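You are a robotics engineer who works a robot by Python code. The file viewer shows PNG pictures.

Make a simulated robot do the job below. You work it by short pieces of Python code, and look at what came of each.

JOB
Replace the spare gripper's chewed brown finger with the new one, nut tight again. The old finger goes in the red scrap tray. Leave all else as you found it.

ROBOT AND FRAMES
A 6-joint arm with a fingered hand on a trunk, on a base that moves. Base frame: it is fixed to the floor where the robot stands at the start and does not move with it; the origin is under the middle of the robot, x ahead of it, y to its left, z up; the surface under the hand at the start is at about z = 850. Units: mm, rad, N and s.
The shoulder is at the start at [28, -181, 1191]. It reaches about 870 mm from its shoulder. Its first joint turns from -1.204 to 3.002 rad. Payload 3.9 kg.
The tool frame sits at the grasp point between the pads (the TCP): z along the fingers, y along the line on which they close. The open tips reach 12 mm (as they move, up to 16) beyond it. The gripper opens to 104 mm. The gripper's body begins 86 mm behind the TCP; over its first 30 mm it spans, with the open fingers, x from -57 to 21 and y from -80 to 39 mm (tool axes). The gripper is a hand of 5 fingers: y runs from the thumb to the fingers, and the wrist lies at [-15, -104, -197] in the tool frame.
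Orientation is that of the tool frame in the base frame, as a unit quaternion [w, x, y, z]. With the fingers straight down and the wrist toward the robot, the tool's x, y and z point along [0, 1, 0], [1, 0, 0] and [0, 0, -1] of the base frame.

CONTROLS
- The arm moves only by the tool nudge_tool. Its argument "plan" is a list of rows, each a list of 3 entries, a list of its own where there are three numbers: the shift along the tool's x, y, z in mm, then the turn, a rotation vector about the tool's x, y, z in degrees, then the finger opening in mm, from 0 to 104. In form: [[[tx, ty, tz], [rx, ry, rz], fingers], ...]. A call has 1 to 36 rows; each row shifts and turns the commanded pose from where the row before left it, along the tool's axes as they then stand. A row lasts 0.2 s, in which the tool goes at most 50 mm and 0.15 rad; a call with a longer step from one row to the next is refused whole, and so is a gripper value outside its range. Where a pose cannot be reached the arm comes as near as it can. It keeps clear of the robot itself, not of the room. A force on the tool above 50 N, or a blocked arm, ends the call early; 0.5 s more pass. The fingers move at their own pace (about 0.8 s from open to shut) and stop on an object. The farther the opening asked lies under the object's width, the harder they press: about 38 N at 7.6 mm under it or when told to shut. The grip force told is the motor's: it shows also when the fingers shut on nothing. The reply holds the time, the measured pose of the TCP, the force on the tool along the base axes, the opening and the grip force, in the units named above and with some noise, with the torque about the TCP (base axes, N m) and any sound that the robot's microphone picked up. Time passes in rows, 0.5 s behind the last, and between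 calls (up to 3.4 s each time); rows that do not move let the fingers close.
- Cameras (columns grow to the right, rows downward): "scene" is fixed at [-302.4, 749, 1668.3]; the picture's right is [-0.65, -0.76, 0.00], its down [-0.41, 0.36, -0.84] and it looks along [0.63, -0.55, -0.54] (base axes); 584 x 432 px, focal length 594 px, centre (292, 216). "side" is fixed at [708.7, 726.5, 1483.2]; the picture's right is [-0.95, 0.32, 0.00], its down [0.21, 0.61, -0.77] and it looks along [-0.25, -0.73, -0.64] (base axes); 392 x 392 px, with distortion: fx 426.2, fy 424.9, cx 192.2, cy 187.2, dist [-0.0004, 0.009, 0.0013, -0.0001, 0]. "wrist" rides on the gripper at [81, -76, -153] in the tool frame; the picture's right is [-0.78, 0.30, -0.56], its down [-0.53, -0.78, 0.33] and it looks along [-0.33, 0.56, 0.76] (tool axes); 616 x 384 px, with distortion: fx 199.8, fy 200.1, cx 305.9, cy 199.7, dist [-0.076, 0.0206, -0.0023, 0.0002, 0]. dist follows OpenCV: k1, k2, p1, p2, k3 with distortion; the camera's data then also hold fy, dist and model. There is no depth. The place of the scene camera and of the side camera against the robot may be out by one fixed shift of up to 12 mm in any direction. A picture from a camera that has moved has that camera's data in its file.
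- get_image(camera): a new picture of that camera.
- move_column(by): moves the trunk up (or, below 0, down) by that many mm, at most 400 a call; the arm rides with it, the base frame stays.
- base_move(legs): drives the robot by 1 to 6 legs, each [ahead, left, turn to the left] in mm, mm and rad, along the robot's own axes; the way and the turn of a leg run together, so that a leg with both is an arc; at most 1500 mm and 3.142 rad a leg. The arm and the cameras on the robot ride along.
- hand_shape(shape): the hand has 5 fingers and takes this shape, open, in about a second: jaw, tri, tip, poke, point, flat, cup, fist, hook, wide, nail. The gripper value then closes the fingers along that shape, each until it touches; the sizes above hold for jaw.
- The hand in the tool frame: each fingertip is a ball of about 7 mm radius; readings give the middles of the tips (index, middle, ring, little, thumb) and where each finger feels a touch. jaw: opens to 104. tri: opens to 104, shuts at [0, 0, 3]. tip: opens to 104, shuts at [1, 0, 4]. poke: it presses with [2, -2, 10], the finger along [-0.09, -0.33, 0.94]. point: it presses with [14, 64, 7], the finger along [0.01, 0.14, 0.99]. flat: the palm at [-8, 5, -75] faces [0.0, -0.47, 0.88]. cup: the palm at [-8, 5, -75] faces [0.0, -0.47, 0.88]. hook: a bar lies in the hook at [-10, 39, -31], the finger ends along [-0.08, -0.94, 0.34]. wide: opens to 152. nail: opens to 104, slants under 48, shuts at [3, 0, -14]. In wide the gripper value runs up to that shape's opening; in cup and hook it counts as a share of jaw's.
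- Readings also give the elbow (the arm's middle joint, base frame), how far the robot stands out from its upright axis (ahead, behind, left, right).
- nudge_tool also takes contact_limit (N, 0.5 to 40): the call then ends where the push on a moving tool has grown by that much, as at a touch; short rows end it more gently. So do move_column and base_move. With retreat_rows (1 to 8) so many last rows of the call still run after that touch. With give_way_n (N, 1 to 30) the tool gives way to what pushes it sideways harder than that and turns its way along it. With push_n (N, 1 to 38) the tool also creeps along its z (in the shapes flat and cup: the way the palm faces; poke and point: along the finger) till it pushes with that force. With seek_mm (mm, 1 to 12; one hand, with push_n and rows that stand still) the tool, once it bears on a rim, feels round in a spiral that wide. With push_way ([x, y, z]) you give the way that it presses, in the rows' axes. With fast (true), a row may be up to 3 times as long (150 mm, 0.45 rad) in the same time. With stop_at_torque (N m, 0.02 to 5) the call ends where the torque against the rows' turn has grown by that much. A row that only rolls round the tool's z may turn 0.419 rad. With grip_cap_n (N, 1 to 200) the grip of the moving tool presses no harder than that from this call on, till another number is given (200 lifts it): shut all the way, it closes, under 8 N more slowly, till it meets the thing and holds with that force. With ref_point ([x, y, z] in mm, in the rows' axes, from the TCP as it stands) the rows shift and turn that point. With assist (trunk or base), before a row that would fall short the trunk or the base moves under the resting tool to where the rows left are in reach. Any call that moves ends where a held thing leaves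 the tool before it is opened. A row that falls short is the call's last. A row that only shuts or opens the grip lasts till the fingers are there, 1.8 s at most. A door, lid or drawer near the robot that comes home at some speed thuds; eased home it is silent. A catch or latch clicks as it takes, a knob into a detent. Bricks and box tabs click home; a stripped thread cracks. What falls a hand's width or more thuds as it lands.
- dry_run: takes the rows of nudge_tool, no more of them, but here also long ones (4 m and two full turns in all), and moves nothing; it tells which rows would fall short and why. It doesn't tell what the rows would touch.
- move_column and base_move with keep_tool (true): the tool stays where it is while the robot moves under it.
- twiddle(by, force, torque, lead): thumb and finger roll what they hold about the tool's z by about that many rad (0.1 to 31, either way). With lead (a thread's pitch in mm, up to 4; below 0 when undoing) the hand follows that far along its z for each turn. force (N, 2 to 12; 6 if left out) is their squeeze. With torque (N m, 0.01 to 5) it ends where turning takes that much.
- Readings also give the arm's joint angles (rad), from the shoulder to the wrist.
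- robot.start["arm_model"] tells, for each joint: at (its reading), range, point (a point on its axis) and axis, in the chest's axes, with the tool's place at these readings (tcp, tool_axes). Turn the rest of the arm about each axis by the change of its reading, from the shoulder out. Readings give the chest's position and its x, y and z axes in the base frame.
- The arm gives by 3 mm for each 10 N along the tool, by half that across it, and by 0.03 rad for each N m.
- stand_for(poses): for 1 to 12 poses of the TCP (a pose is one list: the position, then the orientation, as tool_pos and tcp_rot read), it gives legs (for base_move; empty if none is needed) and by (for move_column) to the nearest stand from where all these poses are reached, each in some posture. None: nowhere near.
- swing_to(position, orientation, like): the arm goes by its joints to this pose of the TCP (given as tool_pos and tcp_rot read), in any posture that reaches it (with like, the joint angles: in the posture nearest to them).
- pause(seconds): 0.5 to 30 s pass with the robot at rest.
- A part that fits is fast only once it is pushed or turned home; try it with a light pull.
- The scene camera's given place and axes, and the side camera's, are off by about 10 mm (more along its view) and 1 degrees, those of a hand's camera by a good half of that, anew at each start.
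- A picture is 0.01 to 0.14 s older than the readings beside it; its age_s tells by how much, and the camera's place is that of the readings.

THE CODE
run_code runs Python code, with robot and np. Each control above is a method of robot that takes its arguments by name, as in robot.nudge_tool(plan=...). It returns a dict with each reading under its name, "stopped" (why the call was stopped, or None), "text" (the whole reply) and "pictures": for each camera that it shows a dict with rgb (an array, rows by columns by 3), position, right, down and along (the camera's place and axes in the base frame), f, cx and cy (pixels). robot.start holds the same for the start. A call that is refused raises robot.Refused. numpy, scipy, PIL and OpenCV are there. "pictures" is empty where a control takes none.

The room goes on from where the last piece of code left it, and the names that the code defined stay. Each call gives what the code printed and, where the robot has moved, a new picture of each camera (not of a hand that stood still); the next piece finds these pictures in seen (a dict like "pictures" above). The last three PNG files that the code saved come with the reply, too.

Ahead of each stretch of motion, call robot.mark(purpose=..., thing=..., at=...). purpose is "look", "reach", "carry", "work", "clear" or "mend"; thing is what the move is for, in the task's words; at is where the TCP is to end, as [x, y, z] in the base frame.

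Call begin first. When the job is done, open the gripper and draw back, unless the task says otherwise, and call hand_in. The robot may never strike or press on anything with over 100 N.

Request:
begin()

```text
The code runs in /workdir/runs/start0.
time: 0.0
tool_pos: [505.3, -56.6, 979.6]
tcp_rot: [0.002, 0.708, 0.706, -0.002]
ft_force: [-1.0, -0.2, -0.1]
ft_torque: [-0.04, 0.0, 0.0]
width: 103.5
grip_force: 0.0
shape: jaw
fingertips: [[6.1, 58.1, 2.8], [-12.1, 58.8, 4.7], [-28.6, 58.7, 0.3], [-42.8, 56.6, -19.4], [0.3, -59.3, 1.7]]
joint angles: [0.592, -0.257, 0.0, 2.103, 2.857, 1.96, 2.998]
elbow: [212.4, -95.7, 926.5]
trunk travel left (down, up): [-297.0, 160.0]
robot x, y, heading: [-0.5, 0.5, 0.0]
stands out: [581.0, 284.0, 284.0, 284.0]
chest position: [-9.8, -1.6, 1192.9]
chest axes: [[0.9975, 0.0001, -0.0704], [0.0, 1.0, 0.0013], [0.0704, -0.0013, 0.9975]]
at 0 s; pictures: scene, wrist, side
```

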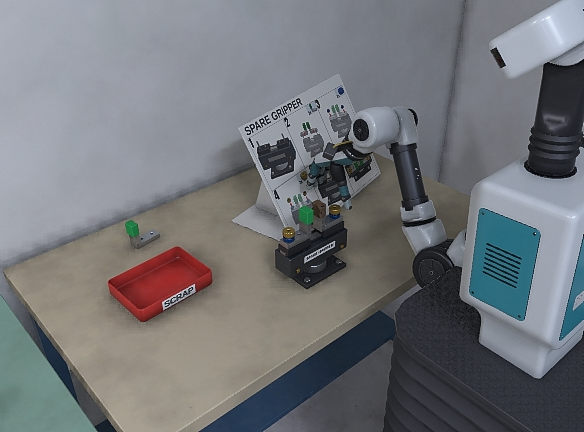

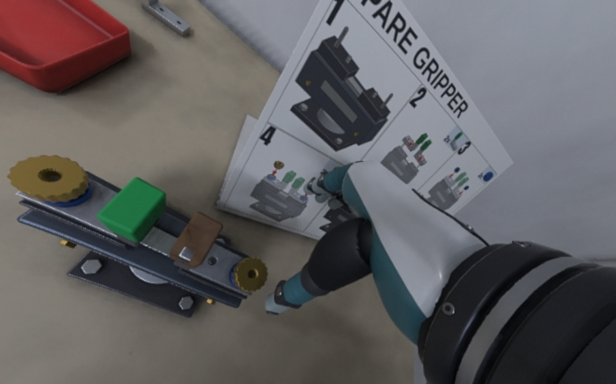

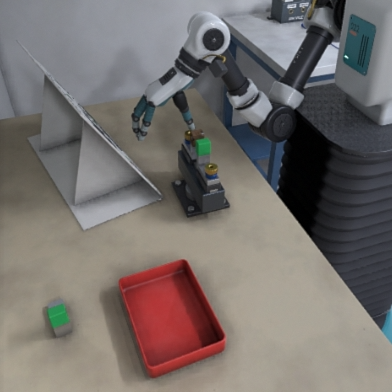

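```python
import cv2, os
from PIL import Image
print(robot.start.keys())
for k,v in robot.start['pictures'].items():
    print(k, {a:(b if a!='rgb' else b.shape) for a,b in v.items()})
print(robot.start['arm_model'])
def crop(pic, box, s, name):
    im = Image.fromarray(pic['rgb'] if isinstance(pic,dict) else pic).crop(box)
    im = im.resize((int(im.width*s), int(im.height*s)), Image.BICUBIC)
    im.save(name)
P0=robot.start['pictures']
crop(P0['scene'],(220,60,400,300),5,'a.png')
crop(P0['wrist'],(0,130,310,340),4,'b.png')
crop(P0['wrist'],(220,0,520,250),4,'c.png')
```

```text
dict_keys(['stopped', 'text', 'time', 'tool_pos', 'tcp_rot', 'ft_force', 'ft_torque', 'width', 'grip_force', 'shape', 'fingertips', 'joint angles', 'elbow', 'trunk travel left (down, up)', 'robot x, y, heading', 'stands out', 'chest position', 'chest axes', 'pictures', 'arm_model'])
scene {'position': array([-302.4,  749. , 1668.3]), 'right': array([-0.6535, -0.7569,  0.    ]), 'down': array([-0.4123,  0.356 , -0.8386]), 'along': array([ 0.6347, -0.548 , -0.5448]), 'f': 593.5, 'cx': 292.0, 'cy': 216.0, 'age_s': 0.024, 'rgb': (432, 584, 3)}
wrist {'position': array([ 428.3,   25.1, 1131.6]), 'right': array([ 0.2931, -0.7749,  0.56  ]), 'down': array([-0.7795, -0.5328, -0.3293]), 'along': array([ 0.5537, -0.3401, -0.7602]), 'f': 199.8, 'cx': 305.9, 'cy': 199.7, 'fy': 200.1, 'dist': array([-0.076 ,  0.0206, -0.0023,  0.0002,  0.    ]), 'model': 'radial', 'age_s': 0.032, 'rgb': (384, 616, 3)}
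side {'position': array([ 708.7,  726.5, 1483.2]), 'right': array([-0.9468,  0.3218,  0.    ]), 'down': array([ 0.2062,  0.6065, -0.7679]), 'along': array([-0.2471, -0.727 , -0.6406]), 'f': 426.2, 'cx': 192.2, 'cy': 187.2, 'fy': 424.9, 'dist': array([-0.0004,  0.009 ,  0.0013, -0.0001,  0.    ]), 'model': 'radial', 'age_s': 0.037, 'rgb': (392, 392, 3)}
{'at': [0.59254, -0.25639, 0.0, 2.1033, 2.85745, 1.96088, 2.99813], 'range': [[-1.15192, 2.96706], [-0.40143, 2.56563], [0.0, 0.0], [0.03491, 2.51327], [-2.86234, 2.86234], [-2.00713, 2.00713], [-3.00197, 3.00197]], 'point': [[38.2, -110.1, 1.1], [38.2, -179.8, 1.2], [92.0, -154.7, -78.4], [242.1, -96.2, -247.5], [311.2, -102.1, -173.4], [408.7, -67.3, 15.2], [444.8, -67.8, -26.3]], 'axis': [[-0.0001, -1.0, 0.0013], [-0.8288, -0.0006, -0.5596], [0.0, 0.0, 0.0], [0.1418, -0.9676, -0.2089], [0.4393, -0.1276, 0.8892], [0.1125, 0.9899, 0.0865], [0.6573, -0.0089, -0.7536]], 'slides': [False, False, False, False, False, False, False], 'tcp': [527.0, -54.3, -174.2], 'tool_axes': [[0.0049, 1.0, -0.0076], [0.9974, -0.0044, 0.0715], [0.0714, -0.0079, -0.9974]]}
at 0 s; pictures: a.png, b.png, c.png
```

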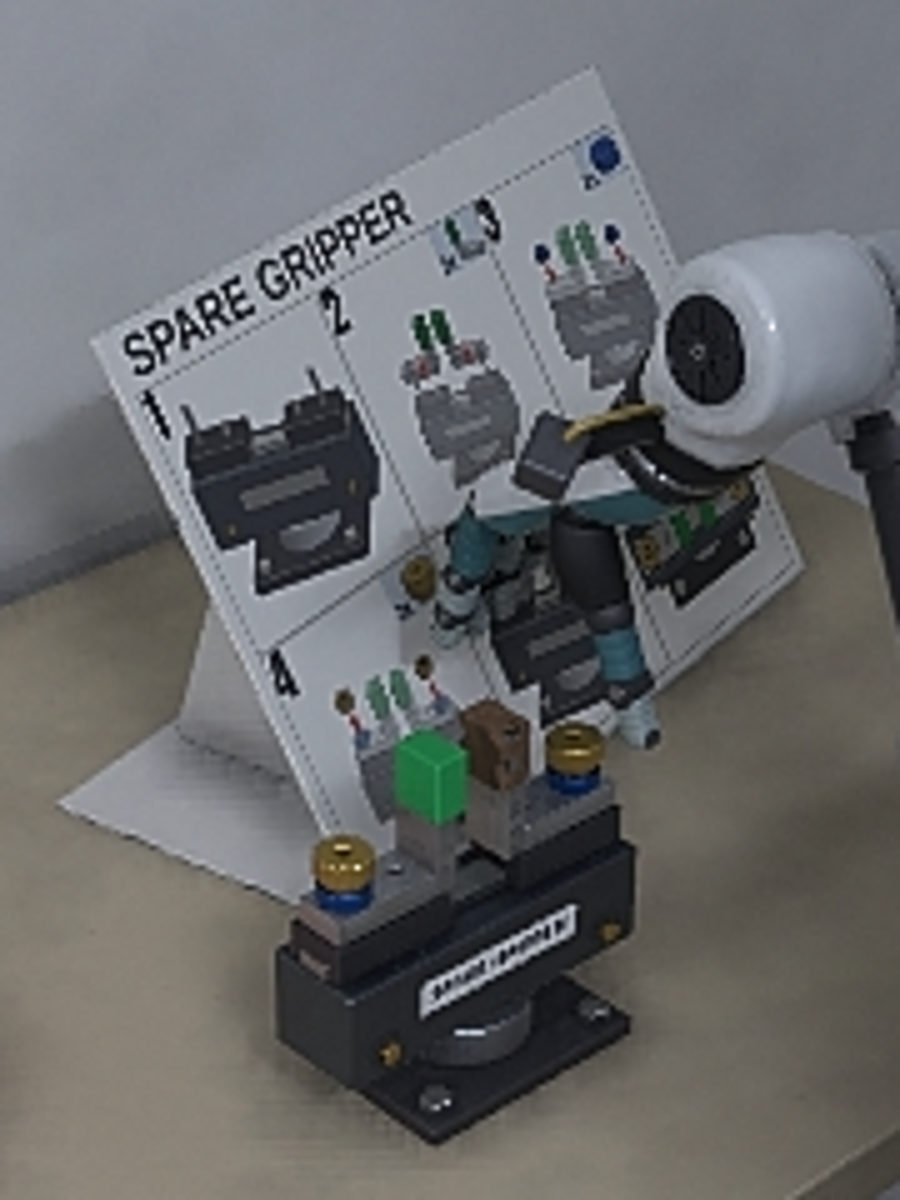

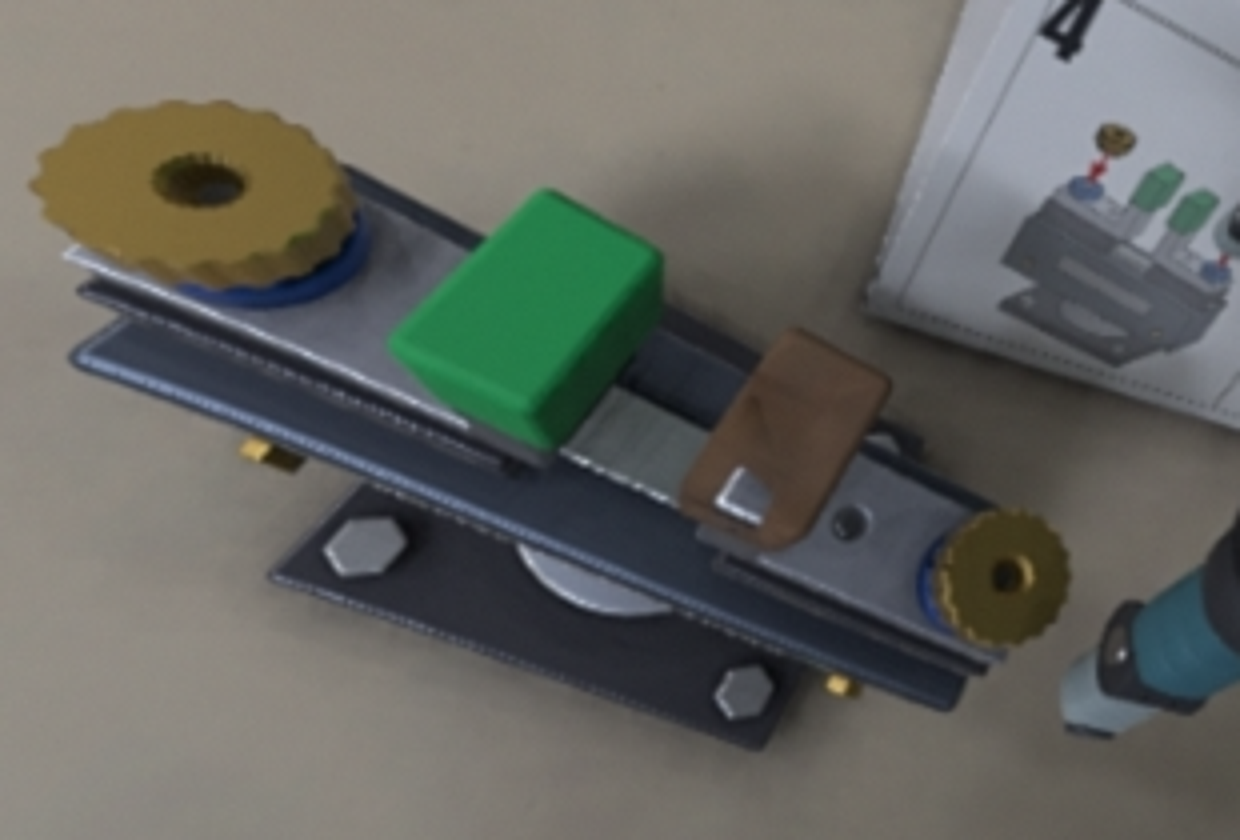

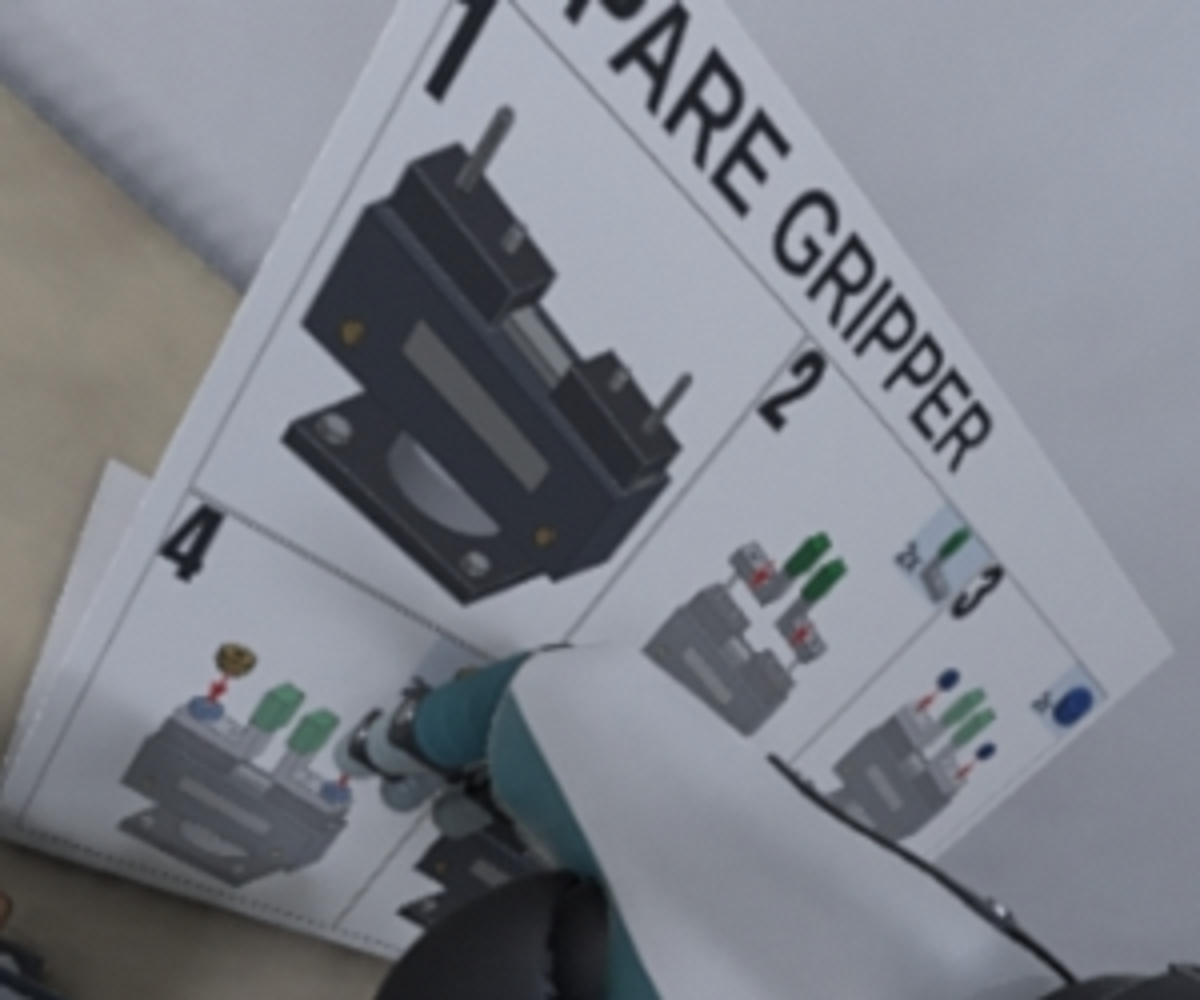

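```python
def grab(cam,n=6):
    ims=[];p=None
    for i in range(n):
        r=robot.get_image(camera=cam); p=r['pictures'][cam]; ims.append(p['rgb'].astype(np.float32))
    q=dict(p); q['rgb']=np.clip(np.mean(ims,0),0,255).astype(np.uint8)
    return q
r=robot.get_image(camera='scene'); print(r['text'])
S0=grab('scene'); D0=grab('side'); W0=grab('wrist')
def crop(pic, box, s, name, grid=10):
    from PIL import ImageDraw
    im = Image.fromarray(pic['rgb'] if isinstance(pic,dict) else pic).crop(box)
    im = im.resize((int(im.width*s), int(im.height*s)), Image.BICUBIC)
    if grid:
        d=ImageDraw.Draw(im)
        for x in range((box[0]//grid+1)*grid, box[2], grid):
            X=(x-box[0]+0.5)*s; d.line([(X,0),(X,8)],fill=(255,255,0)); d.text((X+2,8),str(x),fill=(255,255,0))
        for y in range((box[1]//grid+1)*grid, box[3], grid):
            Y=(y-box[1]+0.5)*s; d.line([(0,Y),(8,Y)],fill=(255,255,0)); d.text((10,Y-5),str(y),fill=(255,255,0))
    if name: im.save(name)
    return im
crop(S0,(265,190,365,295),10,'a.png')
crop(D0,(160,115,240,225),10,'b.png')
crop(S0,(100,205,220,330),8,'c.png')
```

```text
taken
at 0 s; pictures: a.png, b.png, c.png
```

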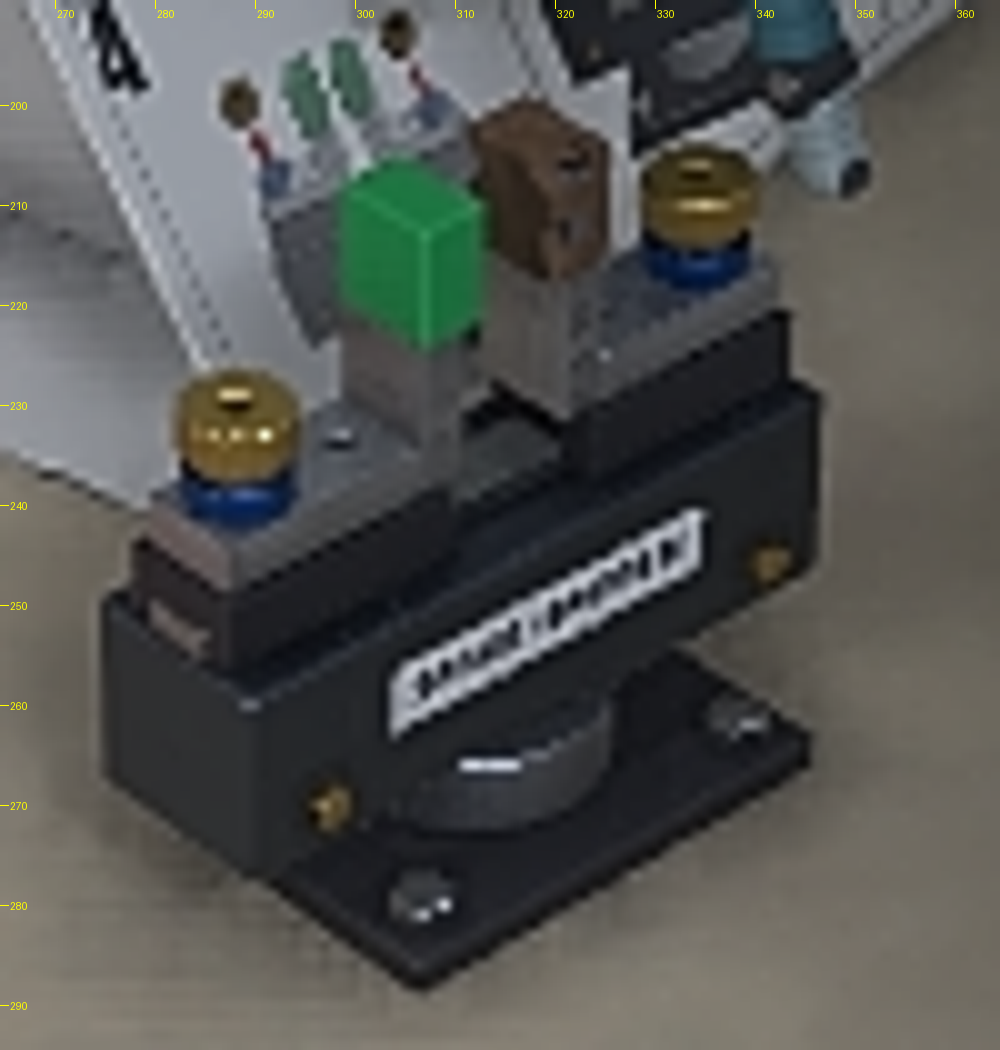

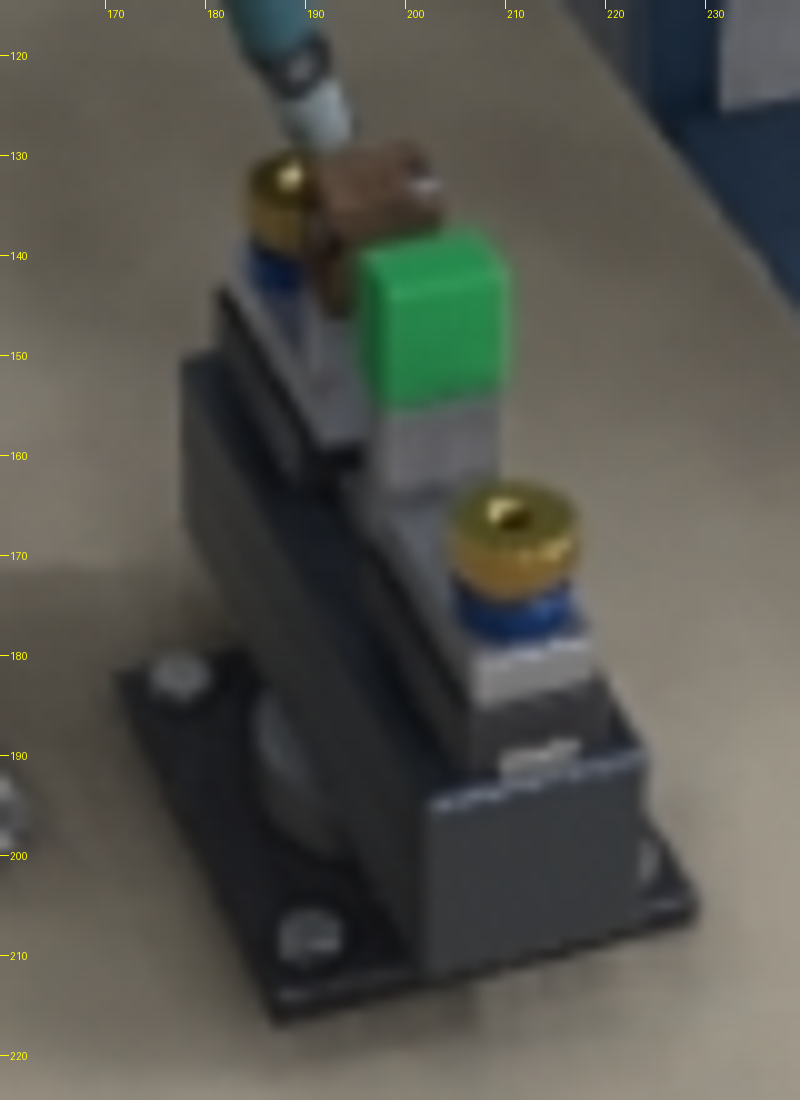

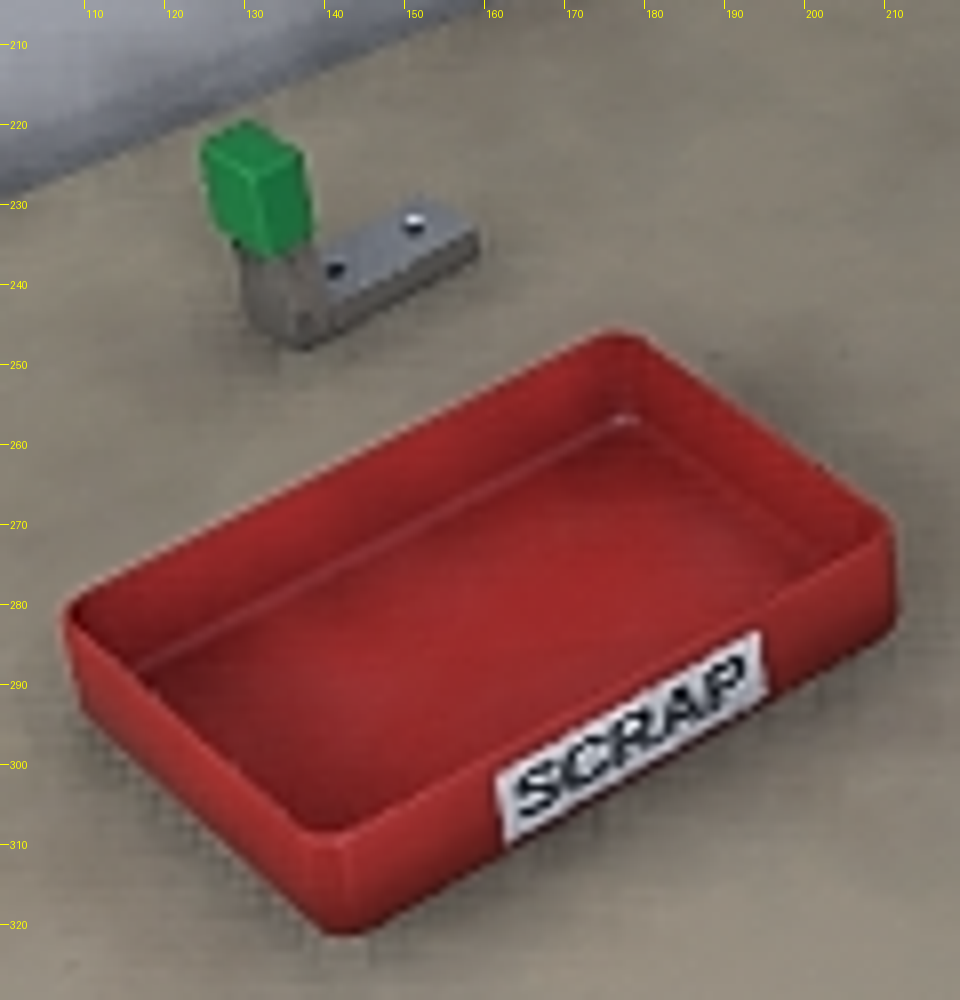

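```python
crop(W0,(160,200,300,330),8,'a.png')
crop(W0,(0,140,175,300),6,'b.png')
im1=crop(W0,(125,0,205,50),10,None); im2=crop(D0,(35,290,85,345),10,None)
im=Image.new('RGB',(1300,550)); im.paste(im1,(0,0)); im.paste(im2,(800,0)); im.save('c.png')
```

```text
at 0 s; pictures: a.png, b.png, c.png
```

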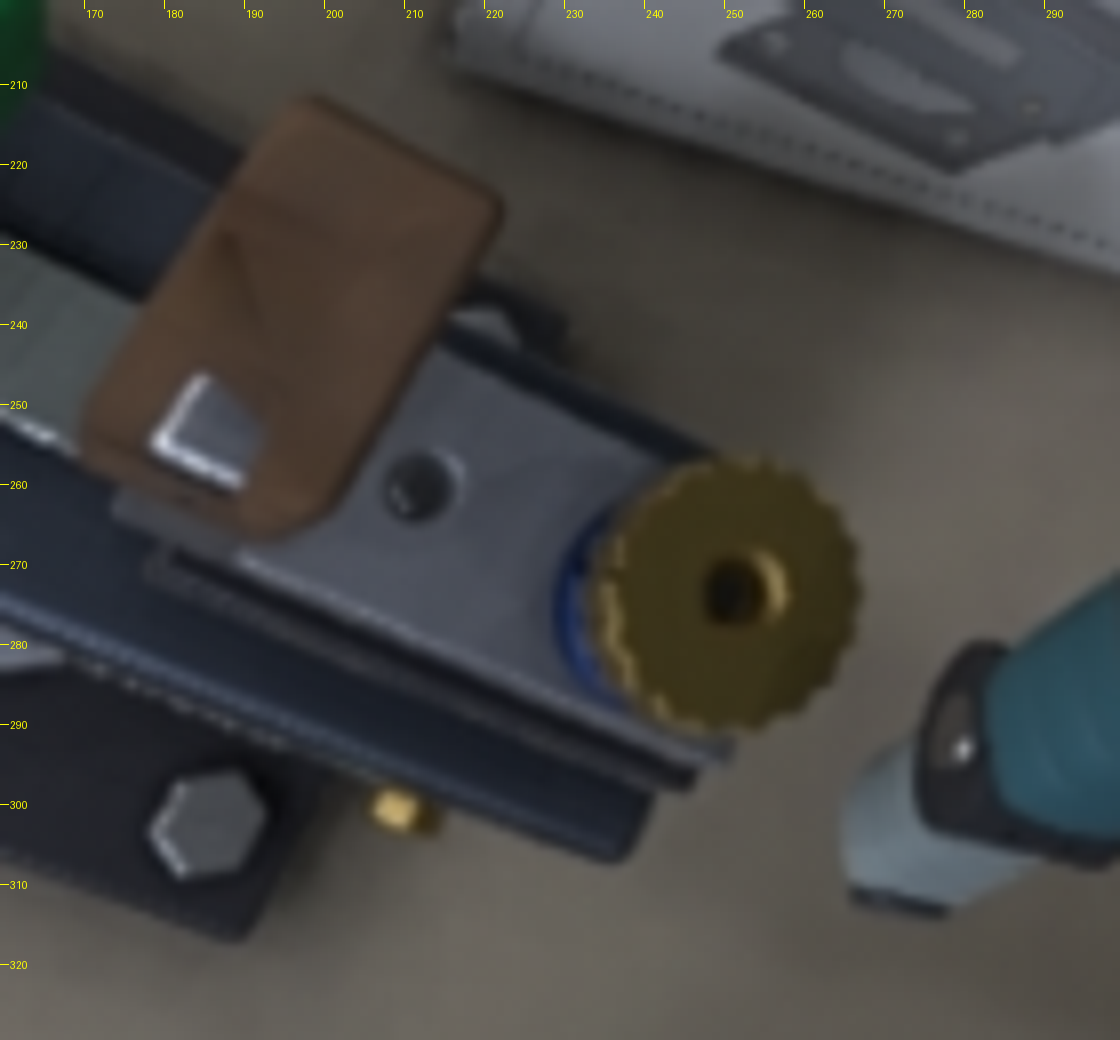

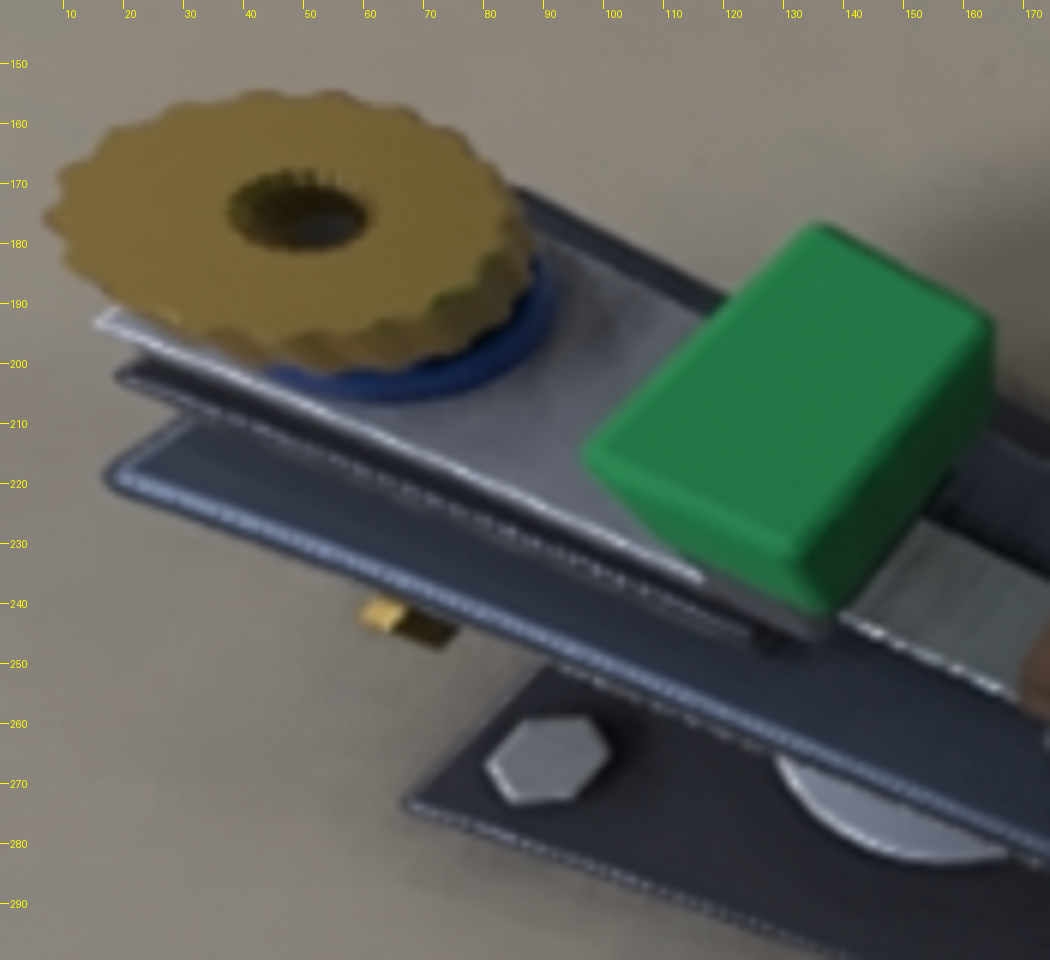

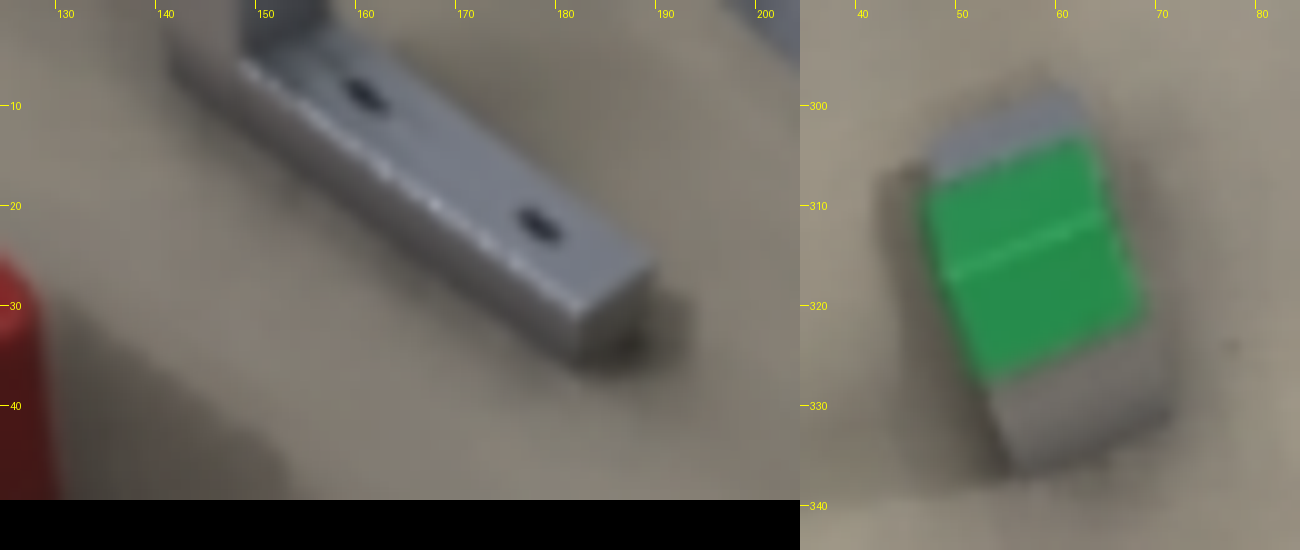

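```python
from scipy.spatial.transform import Rotation as Rot
from scipy.optimize import least_squares
np.set_printoptions(precision=2,suppress=True,linewidth=150)
def KD(p):
    K=np.array([[p['f'],0,p['cx']],[0,p.get('fy',p['f']),p['cy']],[0,0,1.]]); D=np.array(p.get('dist',np.zeros(5)),float); return K,D
def Rc(p):
    M=np.array([p['right'],p['down'],p['along']],float).T
    U,_,V=np.linalg.svd(M); return U@V
def proj(p,X):
    K,D=KD(p); X=np.atleast_2d(np.array(X,float)); Y=(X-p['position'])@Rc(p)
    return cv2.projectPoints(Y.reshape(-1,1,3),np.zeros(3),np.zeros(3),K,D)[0].reshape(-1,2)
def ray(p,uv):
    K,D=KD(p)
    n=cv2.undistortPointsIter(np.array(uv,float).reshape(1,1,2),K,D,None,None,(3,100,1e-10)).ravel()
    d=Rc(p)@np.array([n[0],n[1],1]); return np.array(p['position'],float),d/np.linalg.norm(d)
def onz(p,uv,z):
    o,d=ray(p,uv); return o+d*(z-o[2])/d[2]
def tri(obs):
    A=np.zeros((3,3));b=np.zeros(3)
    for p,uv in obs:
        o,d=ray(p,uv); M=np.eye(3)-np.outer(d,d); A+=M;b+=M@o
    X=np.linalg.solve(A,b)
    return X,[ (proj(p,X)[0]-uv).round(1).tolist() for p,uv in obs]
pts={
 'nutR':{'s':(334.6,207.0),'d':(189.2,132.8),'w':(252.4,273.2)},
 'nutL':{'s':(288.1,229.8),'d':(211.0,166.0),'w':(49.6,174.5)},
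 'boltFL':{'s':(306.6,278.5),'w':(90.3,266.2)},
 'boltFR':{'s':(338.3,260.5),'w':(185.3,302.5)},
 'greenTop':{'s':(305.6,209.0),'d':(202.8,140.6),'w':(131.5,204)},
 'plateFL':{'s':(306.5,285.5),'w':(67,273.3),'d':(229,205)},
 'bodyFL':{'s':(289.5,260),'w':(18,219),'d':(223.7,189.3)},
 'bodyFR':{'s':(346.5,229),'w':(237,307)},
 'hole1':{'s':(141.4,238.2),'w':(161,9.2)},
 'hole2':{'s':(151.2,232.6),'w':(178.4,22.1)},
 'newTop':{'s':(131,223),'d':(56,309.7)},
 'newEnd':{'s':(159.3,232.8),'w':(182.3,30.7),'d':(62,298)},
 'thumb':{'s':(348.5,205.5),'w':(272,307)},
}
C={'s':S0,'d':D0,'w':W0}
for k,v in pts.items():
    print(k,*tri([(C[c],uv) for c,uv in v.items()]))
def Rq(q): return Rot.from_quat([q[1],q[2],q[3],q[0]]).as_matrix()
R0=Rq(robot.start['tcp_rot']); T0=np.array(robot.start['tool_pos'])
ft=np.array(robot.start['fingertips'])@R0.T+T0
print(ft)
for c in C: print(c,proj(C[c],ft))
```

```text
nutR [457.81 -25.1  982.48] [[-1.3, 2.5], [1.0, -1.9], [5.3, -2.6]]
nutL [456.84 104.56 983.17] [[-0.2, 1.9], [0.8, -1.8], [7.0, -4.4]]
boltFL [417.24  86.6  876.01] [[0.1, 0.0], [-0.0, -0.3]]
boltFR [416.75  -3.23 879.04] [[-0.9, 0.1], [0.6, 1.8]]
greenTop [ 456.78   57.54 1013.38] [[-0.3, 2.1], [1.1, -1.8], [7.3, -5.8]]
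plateFL [408.73  98.13 862.72] [[-1.2, 2.2], [5.0, -3.0], [0.8, -2.5]]
bodyFL [433.53 121.36 929.58] [[-0.4, 1.3], [7.6, -3.5], [1.0, -1.4]]
bodyFR [429.77 -37.02 940.24] [[-1.0, 0.2], [1.2, 2.3]]
hole1 [779.78 275.17 867.49] [[1.0, 2.1], [1.3, -3.4]]
hole2 [782.85 247.29 868.53] [[1.1, 2.3], [1.5, -3.5]]
newTop [783.91 295.25 920.17] [[-0.6, 0.9], [-0.5, -1.5]]
newEnd [776.92 233.48 864.29] [[-0.4, 2.5], [2.8, -2.2], [1.2, -1.1]]
thumb [436.22 -44.28 993.74] [[-1.5, 0.5], [3.0, 4.3]]
[[563.42 -50.68 976.77]
 [564.07 -68.89 974.97]
 [563.92 -85.37 979.46]
 [561.78 -99.45 999.24]
 [446.   -56.14 977.9 ]]
s [[309.16 189.12]
 [314.79 187.08]
 [320.07 183.1 ]
 [325.36 174.07]
 [347.26 208.52]]
d [[140.38 135.6 ]
 [138.23 132.07]
 [136.43 126.58]
 [135.19 115.62]
 [190.8  124.75]]
w [[316.52 186.91]
 [327.88 196.01]
 [340.95 202.53]
 [362.22 205.08]
 [283.19 301.16]]
at 0 s; pictures: none, as the robot has not moved
```

```python
crop(D0,(0,20,230,240),5,'a.png',20)
crop(D0,(105,245,240,385),7,'b.png')
crop(W0,(0,0,260,240),4,'c.png',20)
```

```text
at 0 s; pictures: a.png, b.png, c.png
```

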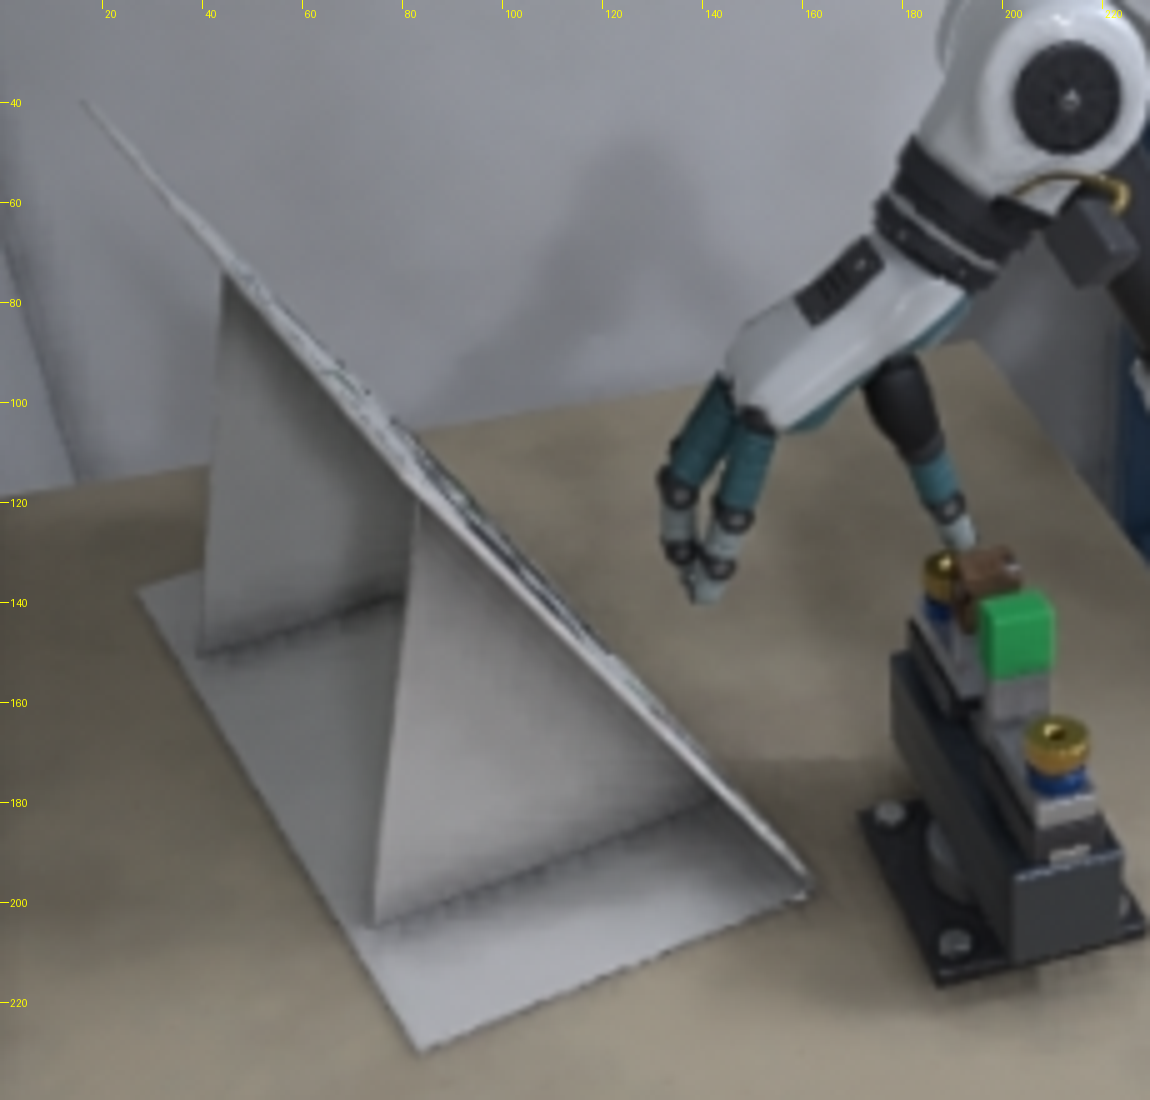

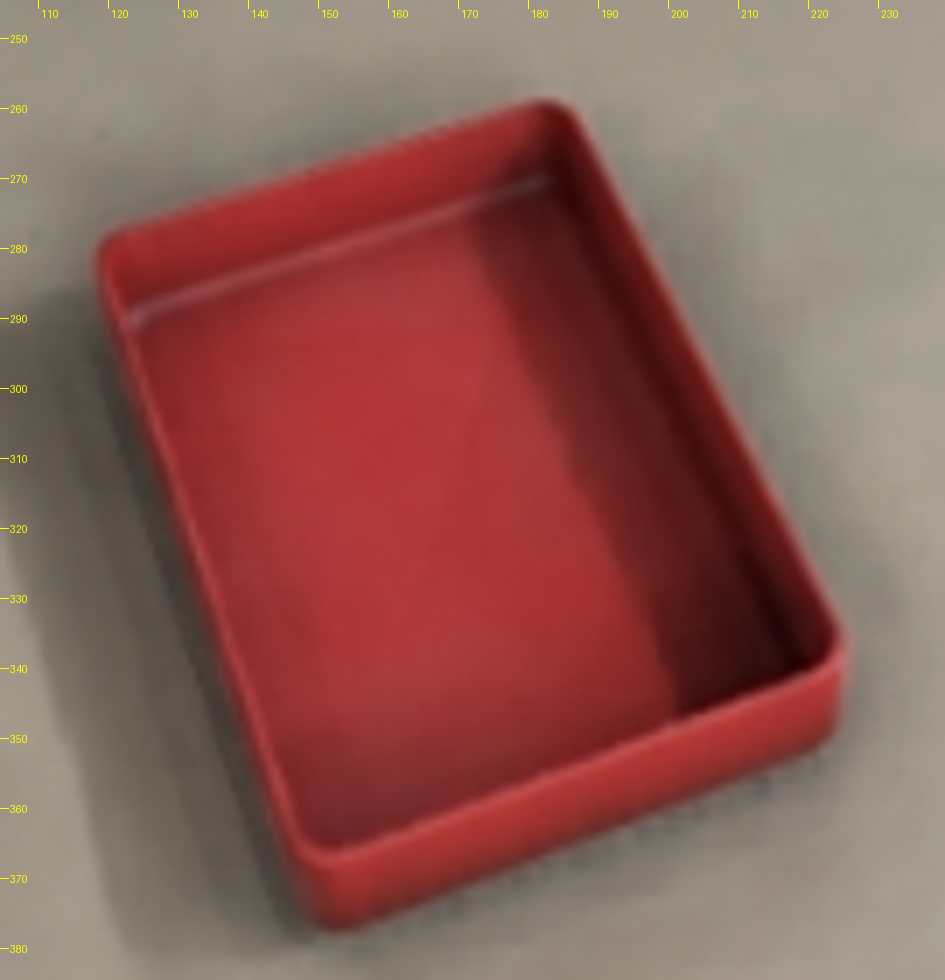

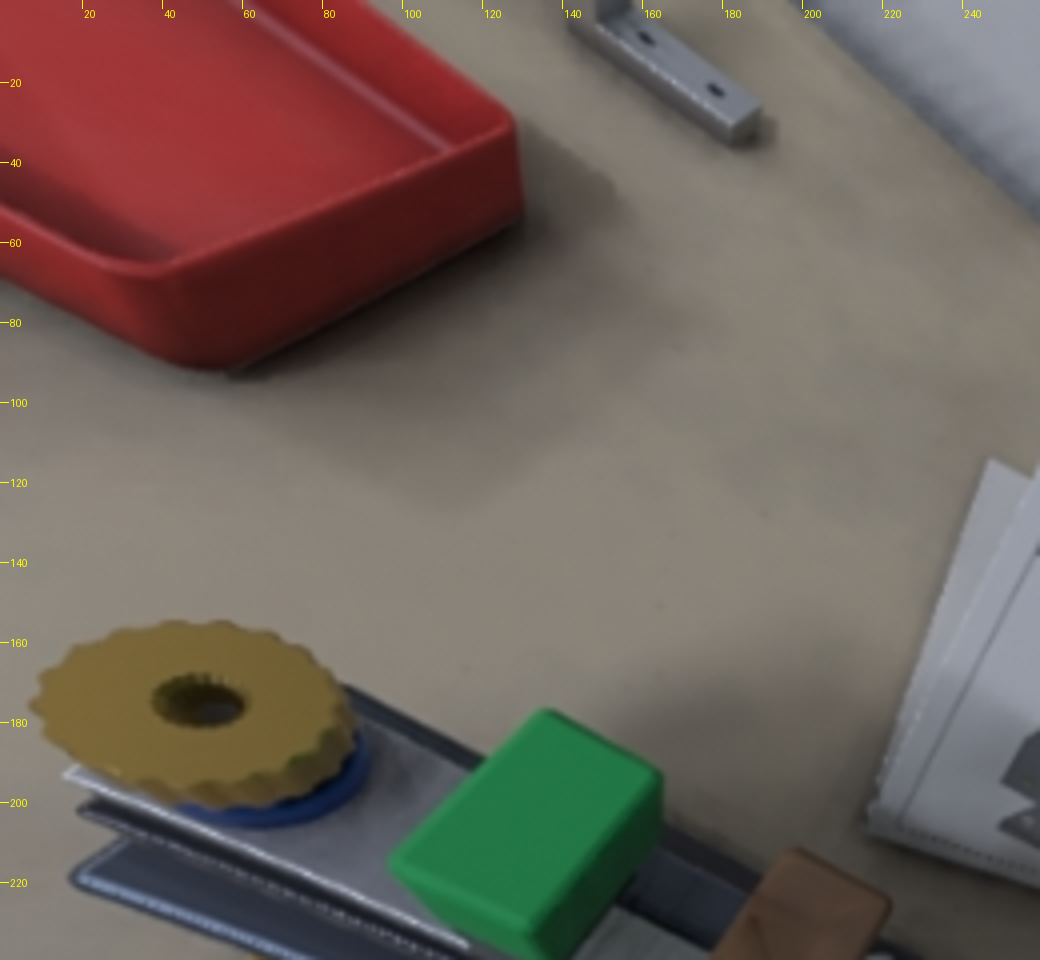

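```python
pts.update({
 'boardBackL':{'s':(231.8,220.3),'d':(83.5,229.7),'w':(246.7,114.2)},
 'boardFrontL':{'d':(162,198),'w':(216,207)},
 'boardTopL':{'s':(237.7,127.8)},
 'boardTopR':{'s':(338.5,73),'w':(513.5,162.5)},
 'trayA':{'s':(177,245.7),'d':(119,279),'w':(127.5,29.5)},
 'trayB':{'s':(210.8,270.5),'d':(184.3,259.3),'w':(31,67)},
 'trayC':{'s':(141.5,309),'d':(224,338)},
 'trayD':{'s':(107.8,281),'d':(149.5,366.5)},
 'index':{'d':(140.5,136.5),'w':(313.5,187)},
})
del pts['boardTopL']; del pts['thumb']; del pts['index']
zc={'boardBackL':(851,2),'boardFrontL':(851,2)}
TP={'w':(T0,R0)}   # tool poses for wrist pictures
sig={}
def corr(p,x,tp=None):
    q=dict(p); R=Rc(p)
    if tp is None:
        q['position']=np.array(p['position'])+x[:3]; R=Rot.from_rotvec(x[3:]).as_matrix()@R
    else:
        q['position']=np.array(p['position'])+tp[1]@x[:3]; R=Rot.from_rotvec(tp[1]@x[3:]).as_matrix()@R
    q['right'],q['down'],q['along']=R.T
    return q
def BA(verbose=True, extra=None):
    global CAL,X,CC
    names=[k for k in pts if len(pts[k])>=2 or k in zc]
    x0=[np.zeros(18)]
    for k in names:
        if len(pts[k])>=2: x0.append(tri([(C[c],uv) for c,uv in pts[k].items()])[0])
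        else:
            c,uv=list(pts[k].items())[0]; x0.append(onz(C[c],uv,zc[k][0]))
    x0=np.concatenate(x0)
    def cams(x):
        return {c:(corr(C[c],x[0:6]) if c[0]=='s' else corr(C[c],x[6:12]) if c[0]=='d' else corr(C[c],x[12:18],TP[c])) for c in C}
    def f(x):
        cc=cams(x); r=[x[0:3]/10,x[3:6]/0.014,x[6:9]/10,x[9:12]/0.014,x[12:15]/4,x[15:18]/0.008]
        XX={k:x[18+3*i:21+3*i] for i,k in enumerate(names)}
        for c in C:
            ks=[k for k in names if c in pts[k]]
            if ks:
                s=np.array([sig.get(k,1) for k in ks])[:,None]*(0.5 if c[0]!='w' else 0.7)
                r.append(((proj(cc[c],[XX[k] for k in ks])-np.array([pts[k][c] for k in ks]))/s).ravel())
        for k in zc:
            if k in XX: r.append([(XX[k][2]-zc[k][0])/zc[k][1]])
        if extra: r.append(extra(XX,cc))
        return np.concatenate(r)
    s=least_squares(f,x0,loss='soft_l1',x_scale=np.r_[[5]*3,[.01]*3,[5]*3,[.01]*3,[5]*3,[.01]*3,[5]*(len(x0)-18)])
    CAL=s.x[:18]; CC=cams(s.x); X={k:s.x[18+3*i:21+3*i] for i,k in enumerate(names)}
    for i in range(3): print(CAL[6*i:6*i+3],np.degrees(CAL[6*i+3:6*i+6]))
    if verbose:
        for k in names: print(k,X[k],{c:(proj(CC[c],X[k])[0]-uv).round(1).tolist() for c,uv in pts[k].items()})
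for k in ['trayA','trayB','trayC','trayD','greenTop','newTop','newEnd','boardFrontL']: sig[k]=2.5
def ex(XX,cc): return np.array([(XX['nutR'][2]-XX['nutL'][2])/0.5,(XX['boltFL'][2]-XX['boltFR'][2])/0.5,(XX['bodyFL'][2]-XX['bodyFR'][2])/0.7,(XX['hole1'][2]-XX['hole2'][2])/0.5])
BA(extra=ex)
for c in CC: print(c,proj(CC[c],ft)[[0,4]])
```

```text
[ 1.32 -3.07  1.08] [ 0.57  0.27 -0.01]
[-0.88  7.04 -6.25] [-0.52  0.18 -0.1 ]
[-0.46 -0.07 -0.97] [-0.23 -0.09  0.09]
nutR [455.79 -24.55 978.32] {'s': [-0.2, -0.3], 'd': [-0.1, -0.1], 'w': [-0.1, 0.1]}
nutL [454.95 106.98 978.43] {'s': [0.2, 0.1], 'd': [-0.2, 0.2], 'w': [-0.0, 0.0]}
boltFL [417.64  88.65 864.1 ] {'s': [0.1, 0.0], 'w': [-0.0, -0.1]}
boltFR [418.2   -4.57 864.11] {'s': [-0.3, 0.0], 'w': [0.1, 0.2]}
greenTop [ 454.52   59.16 1008.62] {'s': [0.4, 0.1], 'd': [0.1, 0.1], 'w': [0.0, -0.2]}
plateFL [406.2  100.06 857.56] {'s': [-0.2, 0.3], 'w': [0.0, -0.0], 'd': [0.0, -0.4]}
bodyFL [431.34 123.94 924.86] {'s': [0.2, -0.5], 'w': [0.0, -0.0], 'd': [0.2, 0.6]}
bodyFR [432.01 -41.08 924.85] {'s': [0.1, -0.0], 'w': [-0.0, -0.0]}
hole1 [784.35 278.14 860.44] {'s': [0.1, -0.0], 'w': [-0.0, -0.1]}
hole2 [788.29 250.14 860.48] {'s': [0.0, 0.3], 'w': [0.2, -0.1]}
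newTop [780.47 297.89 914.43] {'s': [0.1, -0.1], 'd': [0.0, 0.1]}
newEnd [775.69 235.19 860.63] {'s': [0.2, -0.1], 'w': [-0.2, -0.0], 'd': [-0.1, 0.1]}
boardBackL [717.69  68.3  851.22] {'s': [-0.4, 0.1], 'd': [0.0, -0.2], 'w': [0.1, 0.3]}
boardFrontL [536.66  22.7  850.71] {'d': [-0.0, -0.3], 'w': [-0.1, -0.2]}
boardTopR [ 781.38 -350.95 1108.66] {'s': [0.2, 0.0], 'w': [-0.1, -0.2]}
trayA [675.35 245.45 883.39] {'s': [0.2, -0.0], 'd': [0.0, 0.1], 'w': [0.1, -0.1]}
trayB [553.54 238.94 883.1 ] {'s': [-0.2, -0.1], 'd': [0.2, -0.1], 'w': [0.1, 0.0]}
trayC [544.71 407.44 881.05] {'s': [-0.2, 0.3], 'd': [-0.1, -0.3]}
trayD [664.75 417.14 883.41] {'s': [0.4, -0.5], 'd': [0.1, 0.4]}
s [[309.8  184.2 ]
 [348.   203.56]]
d [[138.41 135.74]
 [188.77 125.02]]
w [[314.88 187.31]
 [281.56 301.29]]
at 0 s; pictures: none, as the robot has not moved
```

```python
w=CC['w'];s_=CC['s'];d_=CC['d']
print('nut rim',[ (onz(w,uv,978.3)-X['nutR']).round(1) for uv in [(267,273),(253,256.5),(251,291),(237.5,273)]])
print('nutL rim',[ (onz(w,uv,978.3)-X['nutL']).round(1) for uv in [(7,175.5),(43,154.5),(84,172),(50,195.5)]])
print('hole',[ (onz(w,uv,978.3)-X['nutL']).round(1) for uv in [(37.5,175),(61,175),(49.5,167.5),(50,181.3)]])
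print('pin R',tri([(w,(212.4,259.8)),(s_,(325,225))]))
print('foot L corner',tri([(w,(15.5,193)),(s_,(287.8,245.3)),(d_,(218.2,178.5))]))
print('green corners',[onz(w,uv,1008.6).round(1) for uv in [(96,215),(136,176),(165,193),(131,232)]])
print('brown corners',[onz(w,uv,1008.6).round(1) for uv in [(169,253),(197,210.5),(223,224),(197,266)]])
print('new foot',[onz(w,uv,860.4).round(1) for uv in [(182.3,30.7),(190,26),(149,6),(157.5,2)]])
def zat(p,xy,v):
    zs=np.arange(850,1050,0.05); uv=proj(p,np.c_[np.tile(xy,(len(zs),1)),zs]); return zs[np.argmin(abs(uv[:,1]-v))]
# front edge of left nut in the scene and side
for nm,p,vs in [('s',s_,[233,237.6,238.8,242.2]),('d',d_,[170,174.3,175.3,178.6])]:
    o=np.array(p['position'][:2])-X['nutL'][:2]; o/=np.linalg.norm(o)
    print(nm,[zat(p,X['nutL'][:2]+o*r,v).round(1) for v,r in zip(vs,[12,12,11,11])])
im1=crop(S0,(275,218,303,252),24,None,5); im2=crop(D0,(198,158,226,192),24,None,5)
im=Image.new('RGB',(1344,816)); im.paste(im1,(0,0)); im.paste(im2,(672,0)); im.save('a.png')
crop(S0,(268,75,385,215),8,'b.png')
```

```text
nut rim [array([  4.9, -11. ,  -0. ]), array([11.5,  5. , -0. ]), array([-11.7,  -4.6,  -0. ]), array([-4.2, 10.5, -0. ])]
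nutL rim [array([-8.5,  9.1, -0.1]), array([ 8. ,  9.7, -0.1]), array([ 9.6, -8.9, -0.1]), array([-9.4, -8.1, -0.1])]
hole [array([-2.7,  2.9, -0.1]), array([ 2.4, -3.2, -0.1]), array([ 3.3,  2.9, -0.1]), array([-3. , -2.7, -0.1])]
pin R (array([457.65,   1.3 , 941.39]), [[0.2, 0.8], [-0.3, -0.0]])
foot L corner (array([442.47, 120.2 , 953.88]), [[2.5, 1.1], [-0.4, -0.4], [0.5, 0.2]])
green corners [array([ 442.7,   66.8, 1008.6]), array([ 468.2,   66.8, 1008.6]), array([ 467.9,   50.5, 1008.6]), array([ 442.6,   50.8, 1008.6])]
brown corners [array([ 441.4,   30.8, 1008.6]), array([ 468.2,   31.5, 1008.6]), array([ 468.7,   14.8, 1008.6]), array([ 441.4,   15.4, 1008.6])]
new foot [array([776.3, 235.2, 860.4]), array([800.6, 237.1, 860.4]), array([770.3, 287.6, 860.4]), array([792.9, 289.9, 860.4])]
s [np.float64(979.1), np.float64(967.7), np.float64(964.0), np.float64(955.4)]
d [np.float64(978.1), np.float64(967.5), np.float64(964.3), np.float64(956.0)]
at 0 s; pictures: a.png, b.png
```

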